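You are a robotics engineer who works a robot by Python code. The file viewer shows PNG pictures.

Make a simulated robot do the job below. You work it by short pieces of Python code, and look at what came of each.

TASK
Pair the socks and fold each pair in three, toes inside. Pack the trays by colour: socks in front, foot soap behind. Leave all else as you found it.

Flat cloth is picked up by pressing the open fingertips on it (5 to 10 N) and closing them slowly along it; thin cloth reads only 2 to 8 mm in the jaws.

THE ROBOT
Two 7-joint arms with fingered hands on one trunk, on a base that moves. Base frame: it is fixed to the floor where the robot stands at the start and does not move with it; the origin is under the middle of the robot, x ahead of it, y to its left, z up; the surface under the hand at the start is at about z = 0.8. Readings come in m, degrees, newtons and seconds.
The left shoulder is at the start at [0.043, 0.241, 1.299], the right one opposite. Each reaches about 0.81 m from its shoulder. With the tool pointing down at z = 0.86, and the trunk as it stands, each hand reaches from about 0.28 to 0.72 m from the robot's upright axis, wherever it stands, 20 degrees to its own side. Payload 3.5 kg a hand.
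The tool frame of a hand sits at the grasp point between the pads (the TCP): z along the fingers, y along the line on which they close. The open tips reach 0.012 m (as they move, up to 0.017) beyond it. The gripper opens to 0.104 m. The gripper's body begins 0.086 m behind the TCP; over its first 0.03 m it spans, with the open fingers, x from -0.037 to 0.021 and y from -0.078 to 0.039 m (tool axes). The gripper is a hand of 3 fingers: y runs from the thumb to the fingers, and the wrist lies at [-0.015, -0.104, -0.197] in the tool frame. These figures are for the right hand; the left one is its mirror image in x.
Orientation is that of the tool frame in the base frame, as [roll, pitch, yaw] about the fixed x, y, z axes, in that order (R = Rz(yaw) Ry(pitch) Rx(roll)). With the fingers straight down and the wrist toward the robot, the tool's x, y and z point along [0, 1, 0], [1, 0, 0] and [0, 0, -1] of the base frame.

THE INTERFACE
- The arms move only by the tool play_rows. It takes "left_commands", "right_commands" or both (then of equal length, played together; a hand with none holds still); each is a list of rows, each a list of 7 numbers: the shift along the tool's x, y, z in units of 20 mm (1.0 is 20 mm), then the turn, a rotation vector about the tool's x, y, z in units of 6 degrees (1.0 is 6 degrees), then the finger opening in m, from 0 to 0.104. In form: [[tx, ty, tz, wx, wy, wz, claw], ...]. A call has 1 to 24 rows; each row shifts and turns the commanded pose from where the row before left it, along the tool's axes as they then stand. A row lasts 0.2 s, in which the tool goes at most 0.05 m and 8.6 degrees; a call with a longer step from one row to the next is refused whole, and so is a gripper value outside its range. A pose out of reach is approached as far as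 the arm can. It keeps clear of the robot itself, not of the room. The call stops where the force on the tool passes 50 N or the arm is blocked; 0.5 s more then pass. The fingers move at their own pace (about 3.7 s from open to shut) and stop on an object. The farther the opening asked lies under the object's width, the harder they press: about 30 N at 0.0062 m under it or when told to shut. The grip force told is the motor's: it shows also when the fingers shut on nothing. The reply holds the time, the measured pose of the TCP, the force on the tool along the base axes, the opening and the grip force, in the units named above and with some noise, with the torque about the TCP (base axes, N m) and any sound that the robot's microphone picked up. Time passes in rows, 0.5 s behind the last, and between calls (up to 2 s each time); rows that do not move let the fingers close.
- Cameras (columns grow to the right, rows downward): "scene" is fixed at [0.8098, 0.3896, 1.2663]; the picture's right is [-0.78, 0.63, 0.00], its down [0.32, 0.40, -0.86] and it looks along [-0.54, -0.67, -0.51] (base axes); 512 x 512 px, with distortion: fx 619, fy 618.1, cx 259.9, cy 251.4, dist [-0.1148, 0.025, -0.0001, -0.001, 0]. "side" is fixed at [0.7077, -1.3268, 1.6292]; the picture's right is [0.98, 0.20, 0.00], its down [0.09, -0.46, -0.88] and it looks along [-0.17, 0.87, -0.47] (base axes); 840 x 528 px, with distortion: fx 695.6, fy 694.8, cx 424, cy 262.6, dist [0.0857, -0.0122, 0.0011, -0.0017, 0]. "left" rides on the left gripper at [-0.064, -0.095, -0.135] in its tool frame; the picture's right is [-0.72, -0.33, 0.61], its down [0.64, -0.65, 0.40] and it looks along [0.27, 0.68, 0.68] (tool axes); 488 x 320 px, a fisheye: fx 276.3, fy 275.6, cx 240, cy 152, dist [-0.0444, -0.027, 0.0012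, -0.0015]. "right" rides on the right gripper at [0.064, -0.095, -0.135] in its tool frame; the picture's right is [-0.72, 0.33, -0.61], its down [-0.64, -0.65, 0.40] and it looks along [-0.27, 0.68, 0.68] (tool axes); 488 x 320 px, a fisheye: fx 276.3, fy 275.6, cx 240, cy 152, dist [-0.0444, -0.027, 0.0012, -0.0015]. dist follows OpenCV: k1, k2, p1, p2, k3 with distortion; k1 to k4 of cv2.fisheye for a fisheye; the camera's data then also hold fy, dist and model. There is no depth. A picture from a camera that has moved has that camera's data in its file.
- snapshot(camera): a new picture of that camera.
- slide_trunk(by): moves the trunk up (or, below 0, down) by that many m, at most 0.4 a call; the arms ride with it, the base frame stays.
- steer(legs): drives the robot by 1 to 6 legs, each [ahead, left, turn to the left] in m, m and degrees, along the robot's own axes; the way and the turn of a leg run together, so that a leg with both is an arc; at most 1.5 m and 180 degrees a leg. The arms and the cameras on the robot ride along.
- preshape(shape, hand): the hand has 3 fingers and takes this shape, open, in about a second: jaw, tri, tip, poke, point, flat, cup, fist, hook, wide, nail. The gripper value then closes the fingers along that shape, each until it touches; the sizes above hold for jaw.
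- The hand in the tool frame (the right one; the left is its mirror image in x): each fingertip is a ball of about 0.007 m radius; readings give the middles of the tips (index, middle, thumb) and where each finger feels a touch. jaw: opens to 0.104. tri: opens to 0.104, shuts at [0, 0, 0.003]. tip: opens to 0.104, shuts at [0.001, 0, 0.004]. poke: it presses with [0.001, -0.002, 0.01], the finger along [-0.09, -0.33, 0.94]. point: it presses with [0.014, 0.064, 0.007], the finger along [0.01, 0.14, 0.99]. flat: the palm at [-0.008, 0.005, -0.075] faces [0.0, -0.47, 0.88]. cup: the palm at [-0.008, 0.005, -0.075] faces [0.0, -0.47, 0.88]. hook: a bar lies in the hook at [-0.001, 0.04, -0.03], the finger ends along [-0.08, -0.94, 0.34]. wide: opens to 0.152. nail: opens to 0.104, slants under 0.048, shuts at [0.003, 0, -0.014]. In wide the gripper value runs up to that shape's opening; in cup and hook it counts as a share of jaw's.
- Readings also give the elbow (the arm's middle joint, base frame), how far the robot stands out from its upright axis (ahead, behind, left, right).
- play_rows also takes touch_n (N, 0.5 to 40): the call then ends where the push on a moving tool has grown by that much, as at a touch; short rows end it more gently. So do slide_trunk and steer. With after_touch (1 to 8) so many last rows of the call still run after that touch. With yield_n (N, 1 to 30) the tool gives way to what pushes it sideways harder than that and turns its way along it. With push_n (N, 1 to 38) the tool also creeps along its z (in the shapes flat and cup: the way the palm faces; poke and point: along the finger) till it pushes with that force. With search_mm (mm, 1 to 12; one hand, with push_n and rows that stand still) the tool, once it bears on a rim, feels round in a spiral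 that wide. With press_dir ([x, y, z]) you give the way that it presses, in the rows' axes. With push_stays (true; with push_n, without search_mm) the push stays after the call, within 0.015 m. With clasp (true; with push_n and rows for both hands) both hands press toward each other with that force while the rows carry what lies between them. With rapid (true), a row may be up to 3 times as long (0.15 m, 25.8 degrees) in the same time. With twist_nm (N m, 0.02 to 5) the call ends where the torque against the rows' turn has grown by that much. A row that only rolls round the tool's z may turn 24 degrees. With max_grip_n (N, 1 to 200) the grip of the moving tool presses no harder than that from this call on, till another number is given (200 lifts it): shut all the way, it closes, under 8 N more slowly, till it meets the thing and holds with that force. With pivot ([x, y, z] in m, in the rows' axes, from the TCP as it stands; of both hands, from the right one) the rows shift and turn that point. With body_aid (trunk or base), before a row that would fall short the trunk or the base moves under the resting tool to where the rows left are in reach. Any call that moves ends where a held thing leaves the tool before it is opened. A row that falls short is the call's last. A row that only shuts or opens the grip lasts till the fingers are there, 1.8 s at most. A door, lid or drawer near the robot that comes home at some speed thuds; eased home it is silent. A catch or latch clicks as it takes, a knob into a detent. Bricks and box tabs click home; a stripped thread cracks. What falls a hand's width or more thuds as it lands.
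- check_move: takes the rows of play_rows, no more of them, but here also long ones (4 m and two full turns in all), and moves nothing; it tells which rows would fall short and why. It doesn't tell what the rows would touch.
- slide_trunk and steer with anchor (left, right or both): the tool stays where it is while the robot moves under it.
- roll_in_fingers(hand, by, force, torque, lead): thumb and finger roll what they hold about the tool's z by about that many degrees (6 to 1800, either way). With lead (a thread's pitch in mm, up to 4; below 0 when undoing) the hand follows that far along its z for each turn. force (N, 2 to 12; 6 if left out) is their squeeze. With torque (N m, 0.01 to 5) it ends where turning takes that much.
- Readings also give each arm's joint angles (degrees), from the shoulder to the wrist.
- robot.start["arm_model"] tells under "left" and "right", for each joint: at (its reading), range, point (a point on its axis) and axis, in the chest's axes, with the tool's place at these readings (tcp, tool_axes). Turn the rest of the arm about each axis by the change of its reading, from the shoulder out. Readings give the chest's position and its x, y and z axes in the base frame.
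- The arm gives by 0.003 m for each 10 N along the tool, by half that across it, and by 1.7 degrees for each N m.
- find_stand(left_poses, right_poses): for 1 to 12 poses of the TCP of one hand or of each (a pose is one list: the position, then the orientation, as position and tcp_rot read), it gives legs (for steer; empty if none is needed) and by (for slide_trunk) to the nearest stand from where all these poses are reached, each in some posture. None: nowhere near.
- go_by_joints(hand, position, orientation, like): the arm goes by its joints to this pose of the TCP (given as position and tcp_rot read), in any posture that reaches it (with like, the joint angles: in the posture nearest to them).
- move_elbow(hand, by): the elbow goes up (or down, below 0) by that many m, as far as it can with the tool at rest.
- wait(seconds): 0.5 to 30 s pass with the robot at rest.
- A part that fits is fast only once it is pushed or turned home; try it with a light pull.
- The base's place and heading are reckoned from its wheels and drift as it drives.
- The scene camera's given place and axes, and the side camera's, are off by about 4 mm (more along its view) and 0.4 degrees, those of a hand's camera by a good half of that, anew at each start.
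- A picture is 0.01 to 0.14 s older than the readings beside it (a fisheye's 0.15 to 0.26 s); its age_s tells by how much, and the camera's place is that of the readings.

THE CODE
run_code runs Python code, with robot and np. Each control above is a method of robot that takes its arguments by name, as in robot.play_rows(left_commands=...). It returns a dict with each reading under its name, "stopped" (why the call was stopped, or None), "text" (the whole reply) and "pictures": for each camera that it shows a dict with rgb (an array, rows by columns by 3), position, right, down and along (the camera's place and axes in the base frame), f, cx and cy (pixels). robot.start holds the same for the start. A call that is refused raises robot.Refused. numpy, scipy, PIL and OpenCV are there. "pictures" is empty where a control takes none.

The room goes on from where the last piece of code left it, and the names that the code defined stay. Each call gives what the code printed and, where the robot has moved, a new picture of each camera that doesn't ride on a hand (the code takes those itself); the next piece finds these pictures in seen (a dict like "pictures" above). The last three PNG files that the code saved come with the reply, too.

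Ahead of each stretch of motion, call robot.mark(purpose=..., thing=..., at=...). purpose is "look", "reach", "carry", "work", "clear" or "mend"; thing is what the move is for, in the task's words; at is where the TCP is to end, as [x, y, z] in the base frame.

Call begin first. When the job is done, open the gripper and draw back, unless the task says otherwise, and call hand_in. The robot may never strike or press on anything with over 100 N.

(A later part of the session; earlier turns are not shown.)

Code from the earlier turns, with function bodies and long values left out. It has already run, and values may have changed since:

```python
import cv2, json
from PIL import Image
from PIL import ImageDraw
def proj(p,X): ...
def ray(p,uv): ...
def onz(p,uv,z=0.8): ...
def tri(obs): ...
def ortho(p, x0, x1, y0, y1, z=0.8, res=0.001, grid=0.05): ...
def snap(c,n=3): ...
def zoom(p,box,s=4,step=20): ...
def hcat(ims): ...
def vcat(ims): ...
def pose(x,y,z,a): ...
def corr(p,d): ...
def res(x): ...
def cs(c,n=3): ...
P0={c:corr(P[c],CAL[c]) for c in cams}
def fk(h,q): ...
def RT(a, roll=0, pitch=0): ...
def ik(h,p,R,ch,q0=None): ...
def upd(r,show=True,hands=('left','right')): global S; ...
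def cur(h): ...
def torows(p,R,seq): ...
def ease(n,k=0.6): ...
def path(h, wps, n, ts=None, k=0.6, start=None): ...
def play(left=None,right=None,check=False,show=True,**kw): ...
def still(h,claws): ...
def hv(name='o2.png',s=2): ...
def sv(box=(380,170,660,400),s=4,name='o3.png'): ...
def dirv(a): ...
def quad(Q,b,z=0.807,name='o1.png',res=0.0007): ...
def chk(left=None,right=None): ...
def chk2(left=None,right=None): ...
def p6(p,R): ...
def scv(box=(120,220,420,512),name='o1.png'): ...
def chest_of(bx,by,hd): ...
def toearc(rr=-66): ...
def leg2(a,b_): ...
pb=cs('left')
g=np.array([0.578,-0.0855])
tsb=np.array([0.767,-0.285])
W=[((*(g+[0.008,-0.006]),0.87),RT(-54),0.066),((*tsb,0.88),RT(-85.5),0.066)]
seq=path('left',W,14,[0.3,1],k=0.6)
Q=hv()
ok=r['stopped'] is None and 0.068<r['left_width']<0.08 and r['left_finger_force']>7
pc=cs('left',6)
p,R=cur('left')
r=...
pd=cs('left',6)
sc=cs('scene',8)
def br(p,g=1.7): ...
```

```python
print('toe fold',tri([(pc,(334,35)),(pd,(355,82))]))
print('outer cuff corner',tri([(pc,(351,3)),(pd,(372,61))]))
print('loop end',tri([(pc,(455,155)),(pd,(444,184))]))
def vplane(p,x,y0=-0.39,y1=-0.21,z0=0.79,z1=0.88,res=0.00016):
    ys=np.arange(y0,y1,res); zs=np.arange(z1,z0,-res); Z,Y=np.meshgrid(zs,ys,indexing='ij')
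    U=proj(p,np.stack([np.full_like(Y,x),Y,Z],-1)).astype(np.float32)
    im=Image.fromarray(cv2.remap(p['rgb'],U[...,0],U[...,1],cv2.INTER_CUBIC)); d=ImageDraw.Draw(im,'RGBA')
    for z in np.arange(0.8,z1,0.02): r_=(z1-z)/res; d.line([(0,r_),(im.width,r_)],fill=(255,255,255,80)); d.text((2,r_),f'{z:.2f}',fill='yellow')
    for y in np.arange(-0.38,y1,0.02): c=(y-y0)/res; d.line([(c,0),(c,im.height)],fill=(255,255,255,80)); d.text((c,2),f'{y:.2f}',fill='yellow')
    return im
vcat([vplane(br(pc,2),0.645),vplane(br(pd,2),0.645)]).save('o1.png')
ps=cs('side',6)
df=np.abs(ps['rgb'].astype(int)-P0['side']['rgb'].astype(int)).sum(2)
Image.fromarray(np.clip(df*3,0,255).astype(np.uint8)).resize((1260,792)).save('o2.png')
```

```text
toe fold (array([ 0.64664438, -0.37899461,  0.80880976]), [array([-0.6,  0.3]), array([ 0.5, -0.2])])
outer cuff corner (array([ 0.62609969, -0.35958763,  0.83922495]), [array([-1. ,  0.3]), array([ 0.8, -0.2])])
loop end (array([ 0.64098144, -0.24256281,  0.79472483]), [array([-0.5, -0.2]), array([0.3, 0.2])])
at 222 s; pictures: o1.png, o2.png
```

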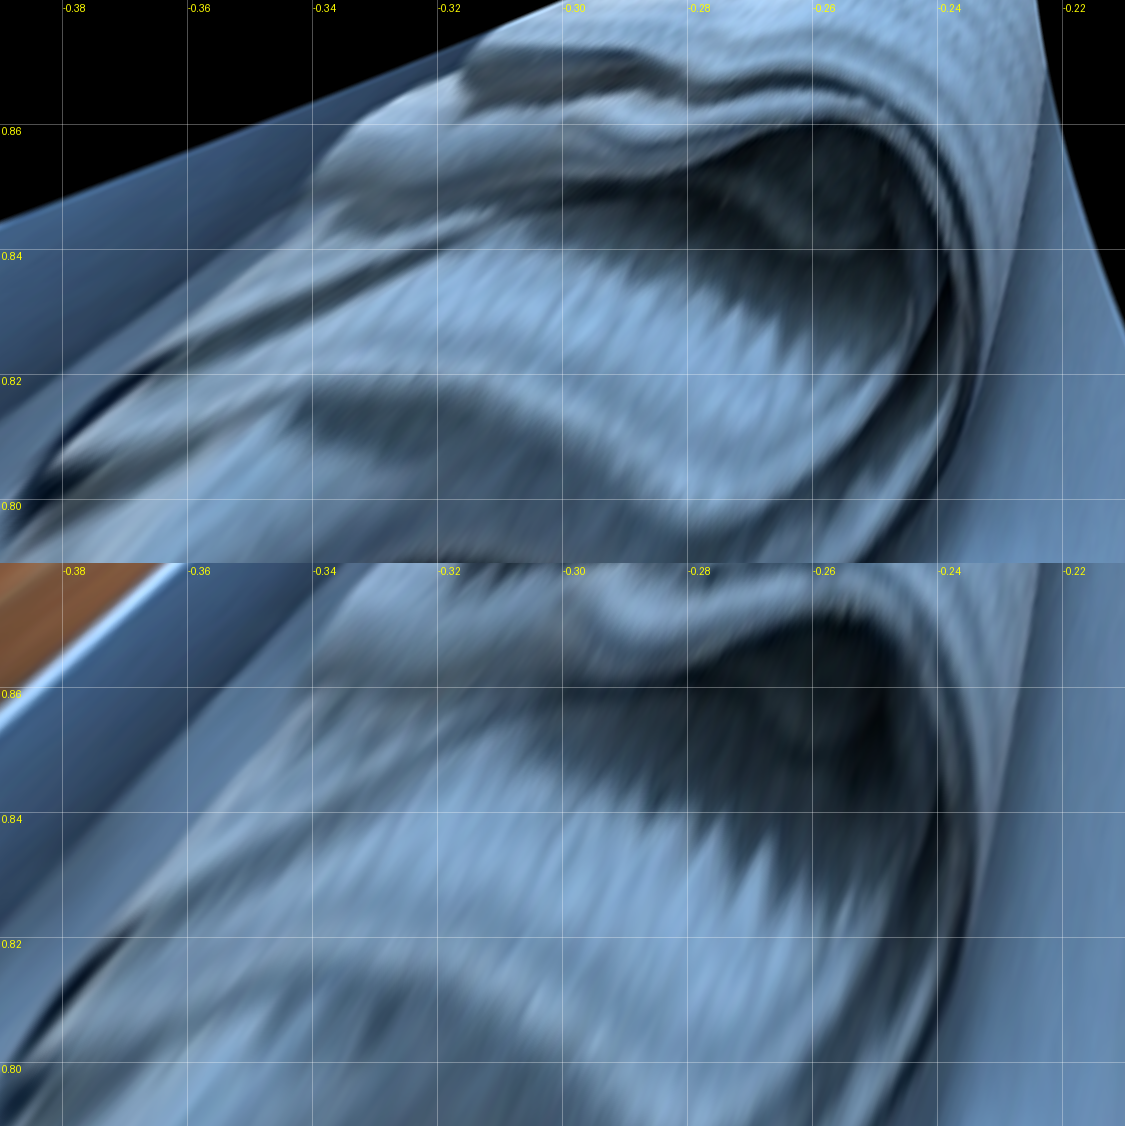

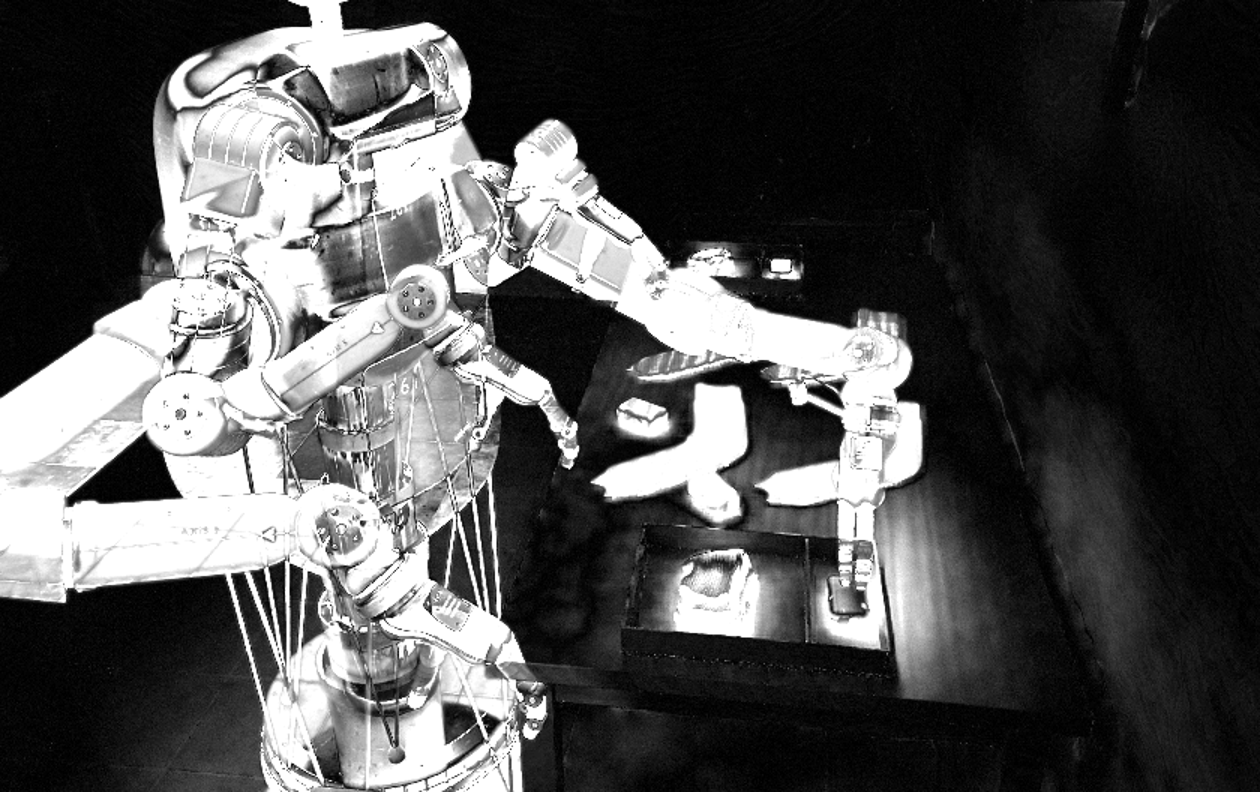

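```python
robot.mark(purpose='clear',thing='blue tray',at=[0.6,-0.06,0.94])
seq=path('left',[((0.6,-0.06,0.94),RT(-45),0.1)],10); chk2(left=seq)
r=play(left=seq)
ps=sv((380,140,640,460),4)
```

```text
5.2 every row is in reach
t 224.9 stopped: None base [0.1151, -0.2315, -16.6] chest [0.1648, -0.2471, 1.1933]
  left [0.6005, -0.0603, 0.9381] [179.6, 0.2, 45.1] F [-0.7, 0.5, -0.7] w 0.0956 g 0.1 
     tips [[-0.0052, 0.0555, 0.0044], [0.0112, 0.058, 0.004], [0.0007, -0.0576, 0.0023]] q [9.3, 71.3, -4.1, 131.1, 66.1, -63.6, 13.4] el [0.3644, 0.2441, 1.0921]
   {"left joints allow a turn about the tool's z of": [200.0, -70.0]}
at 225 s; pictures: scene, side, o3.png
```

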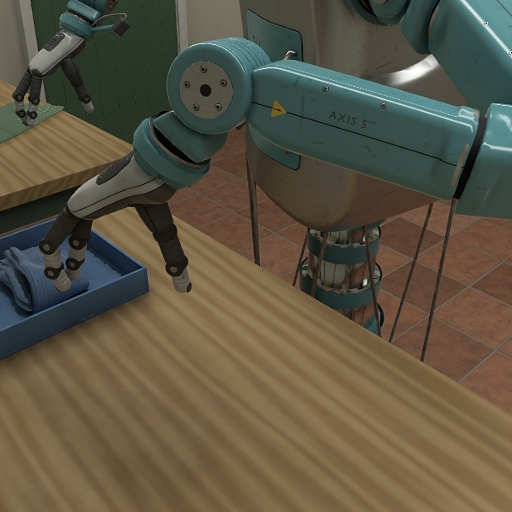

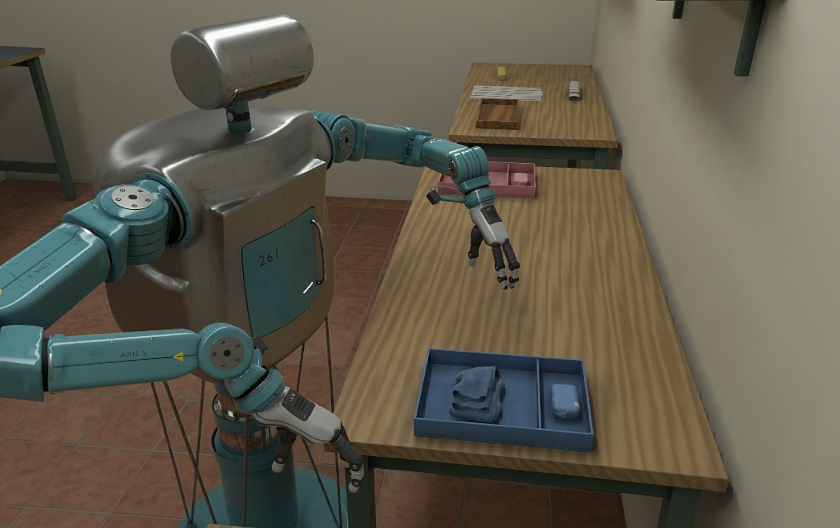

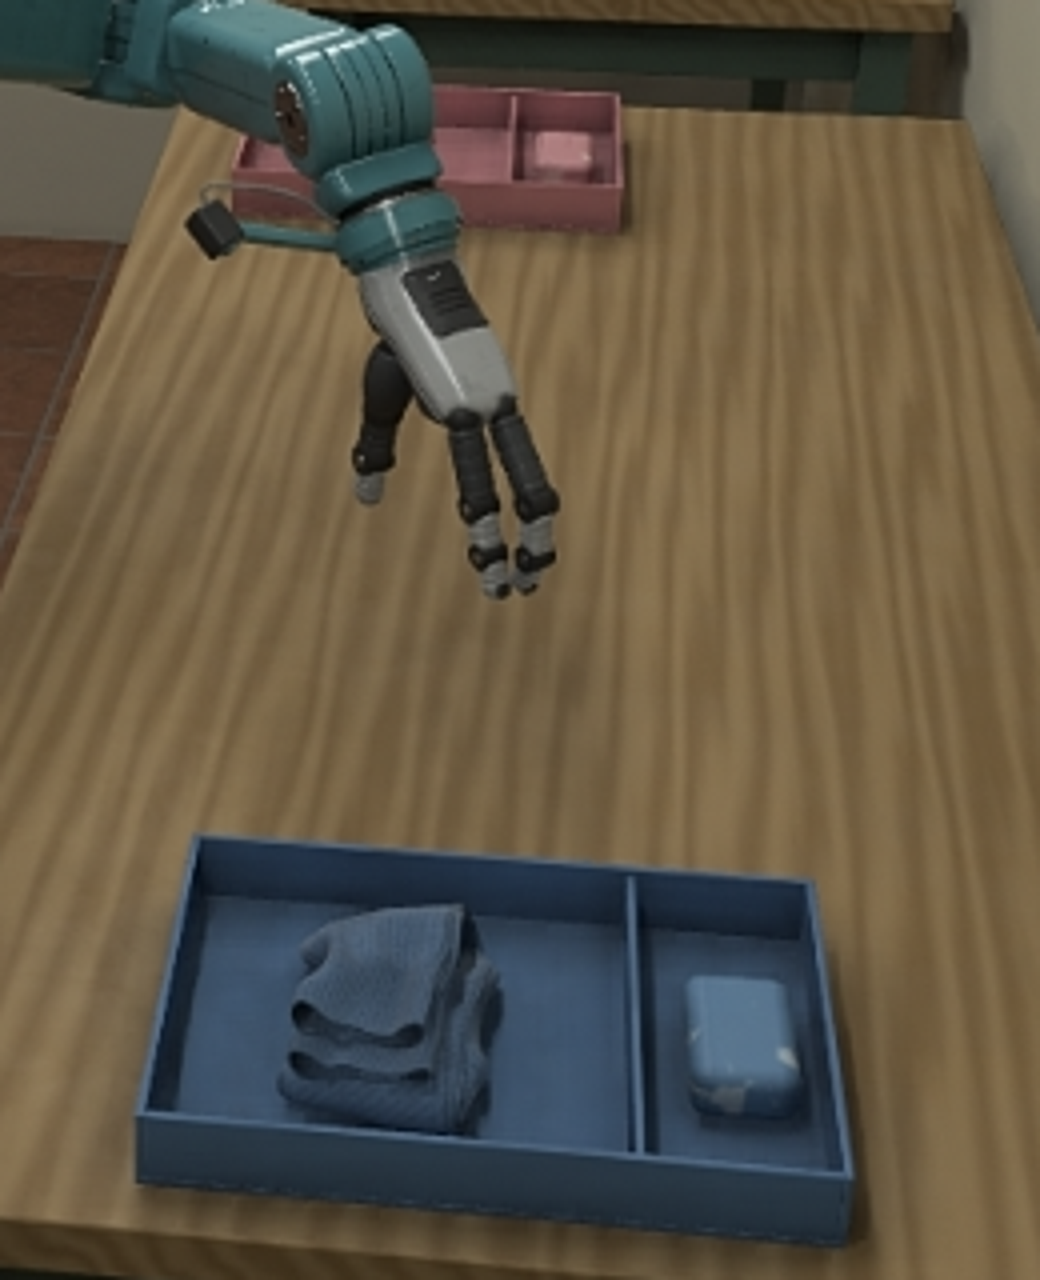

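Request:
hand_in()

```text
Handed in.
```

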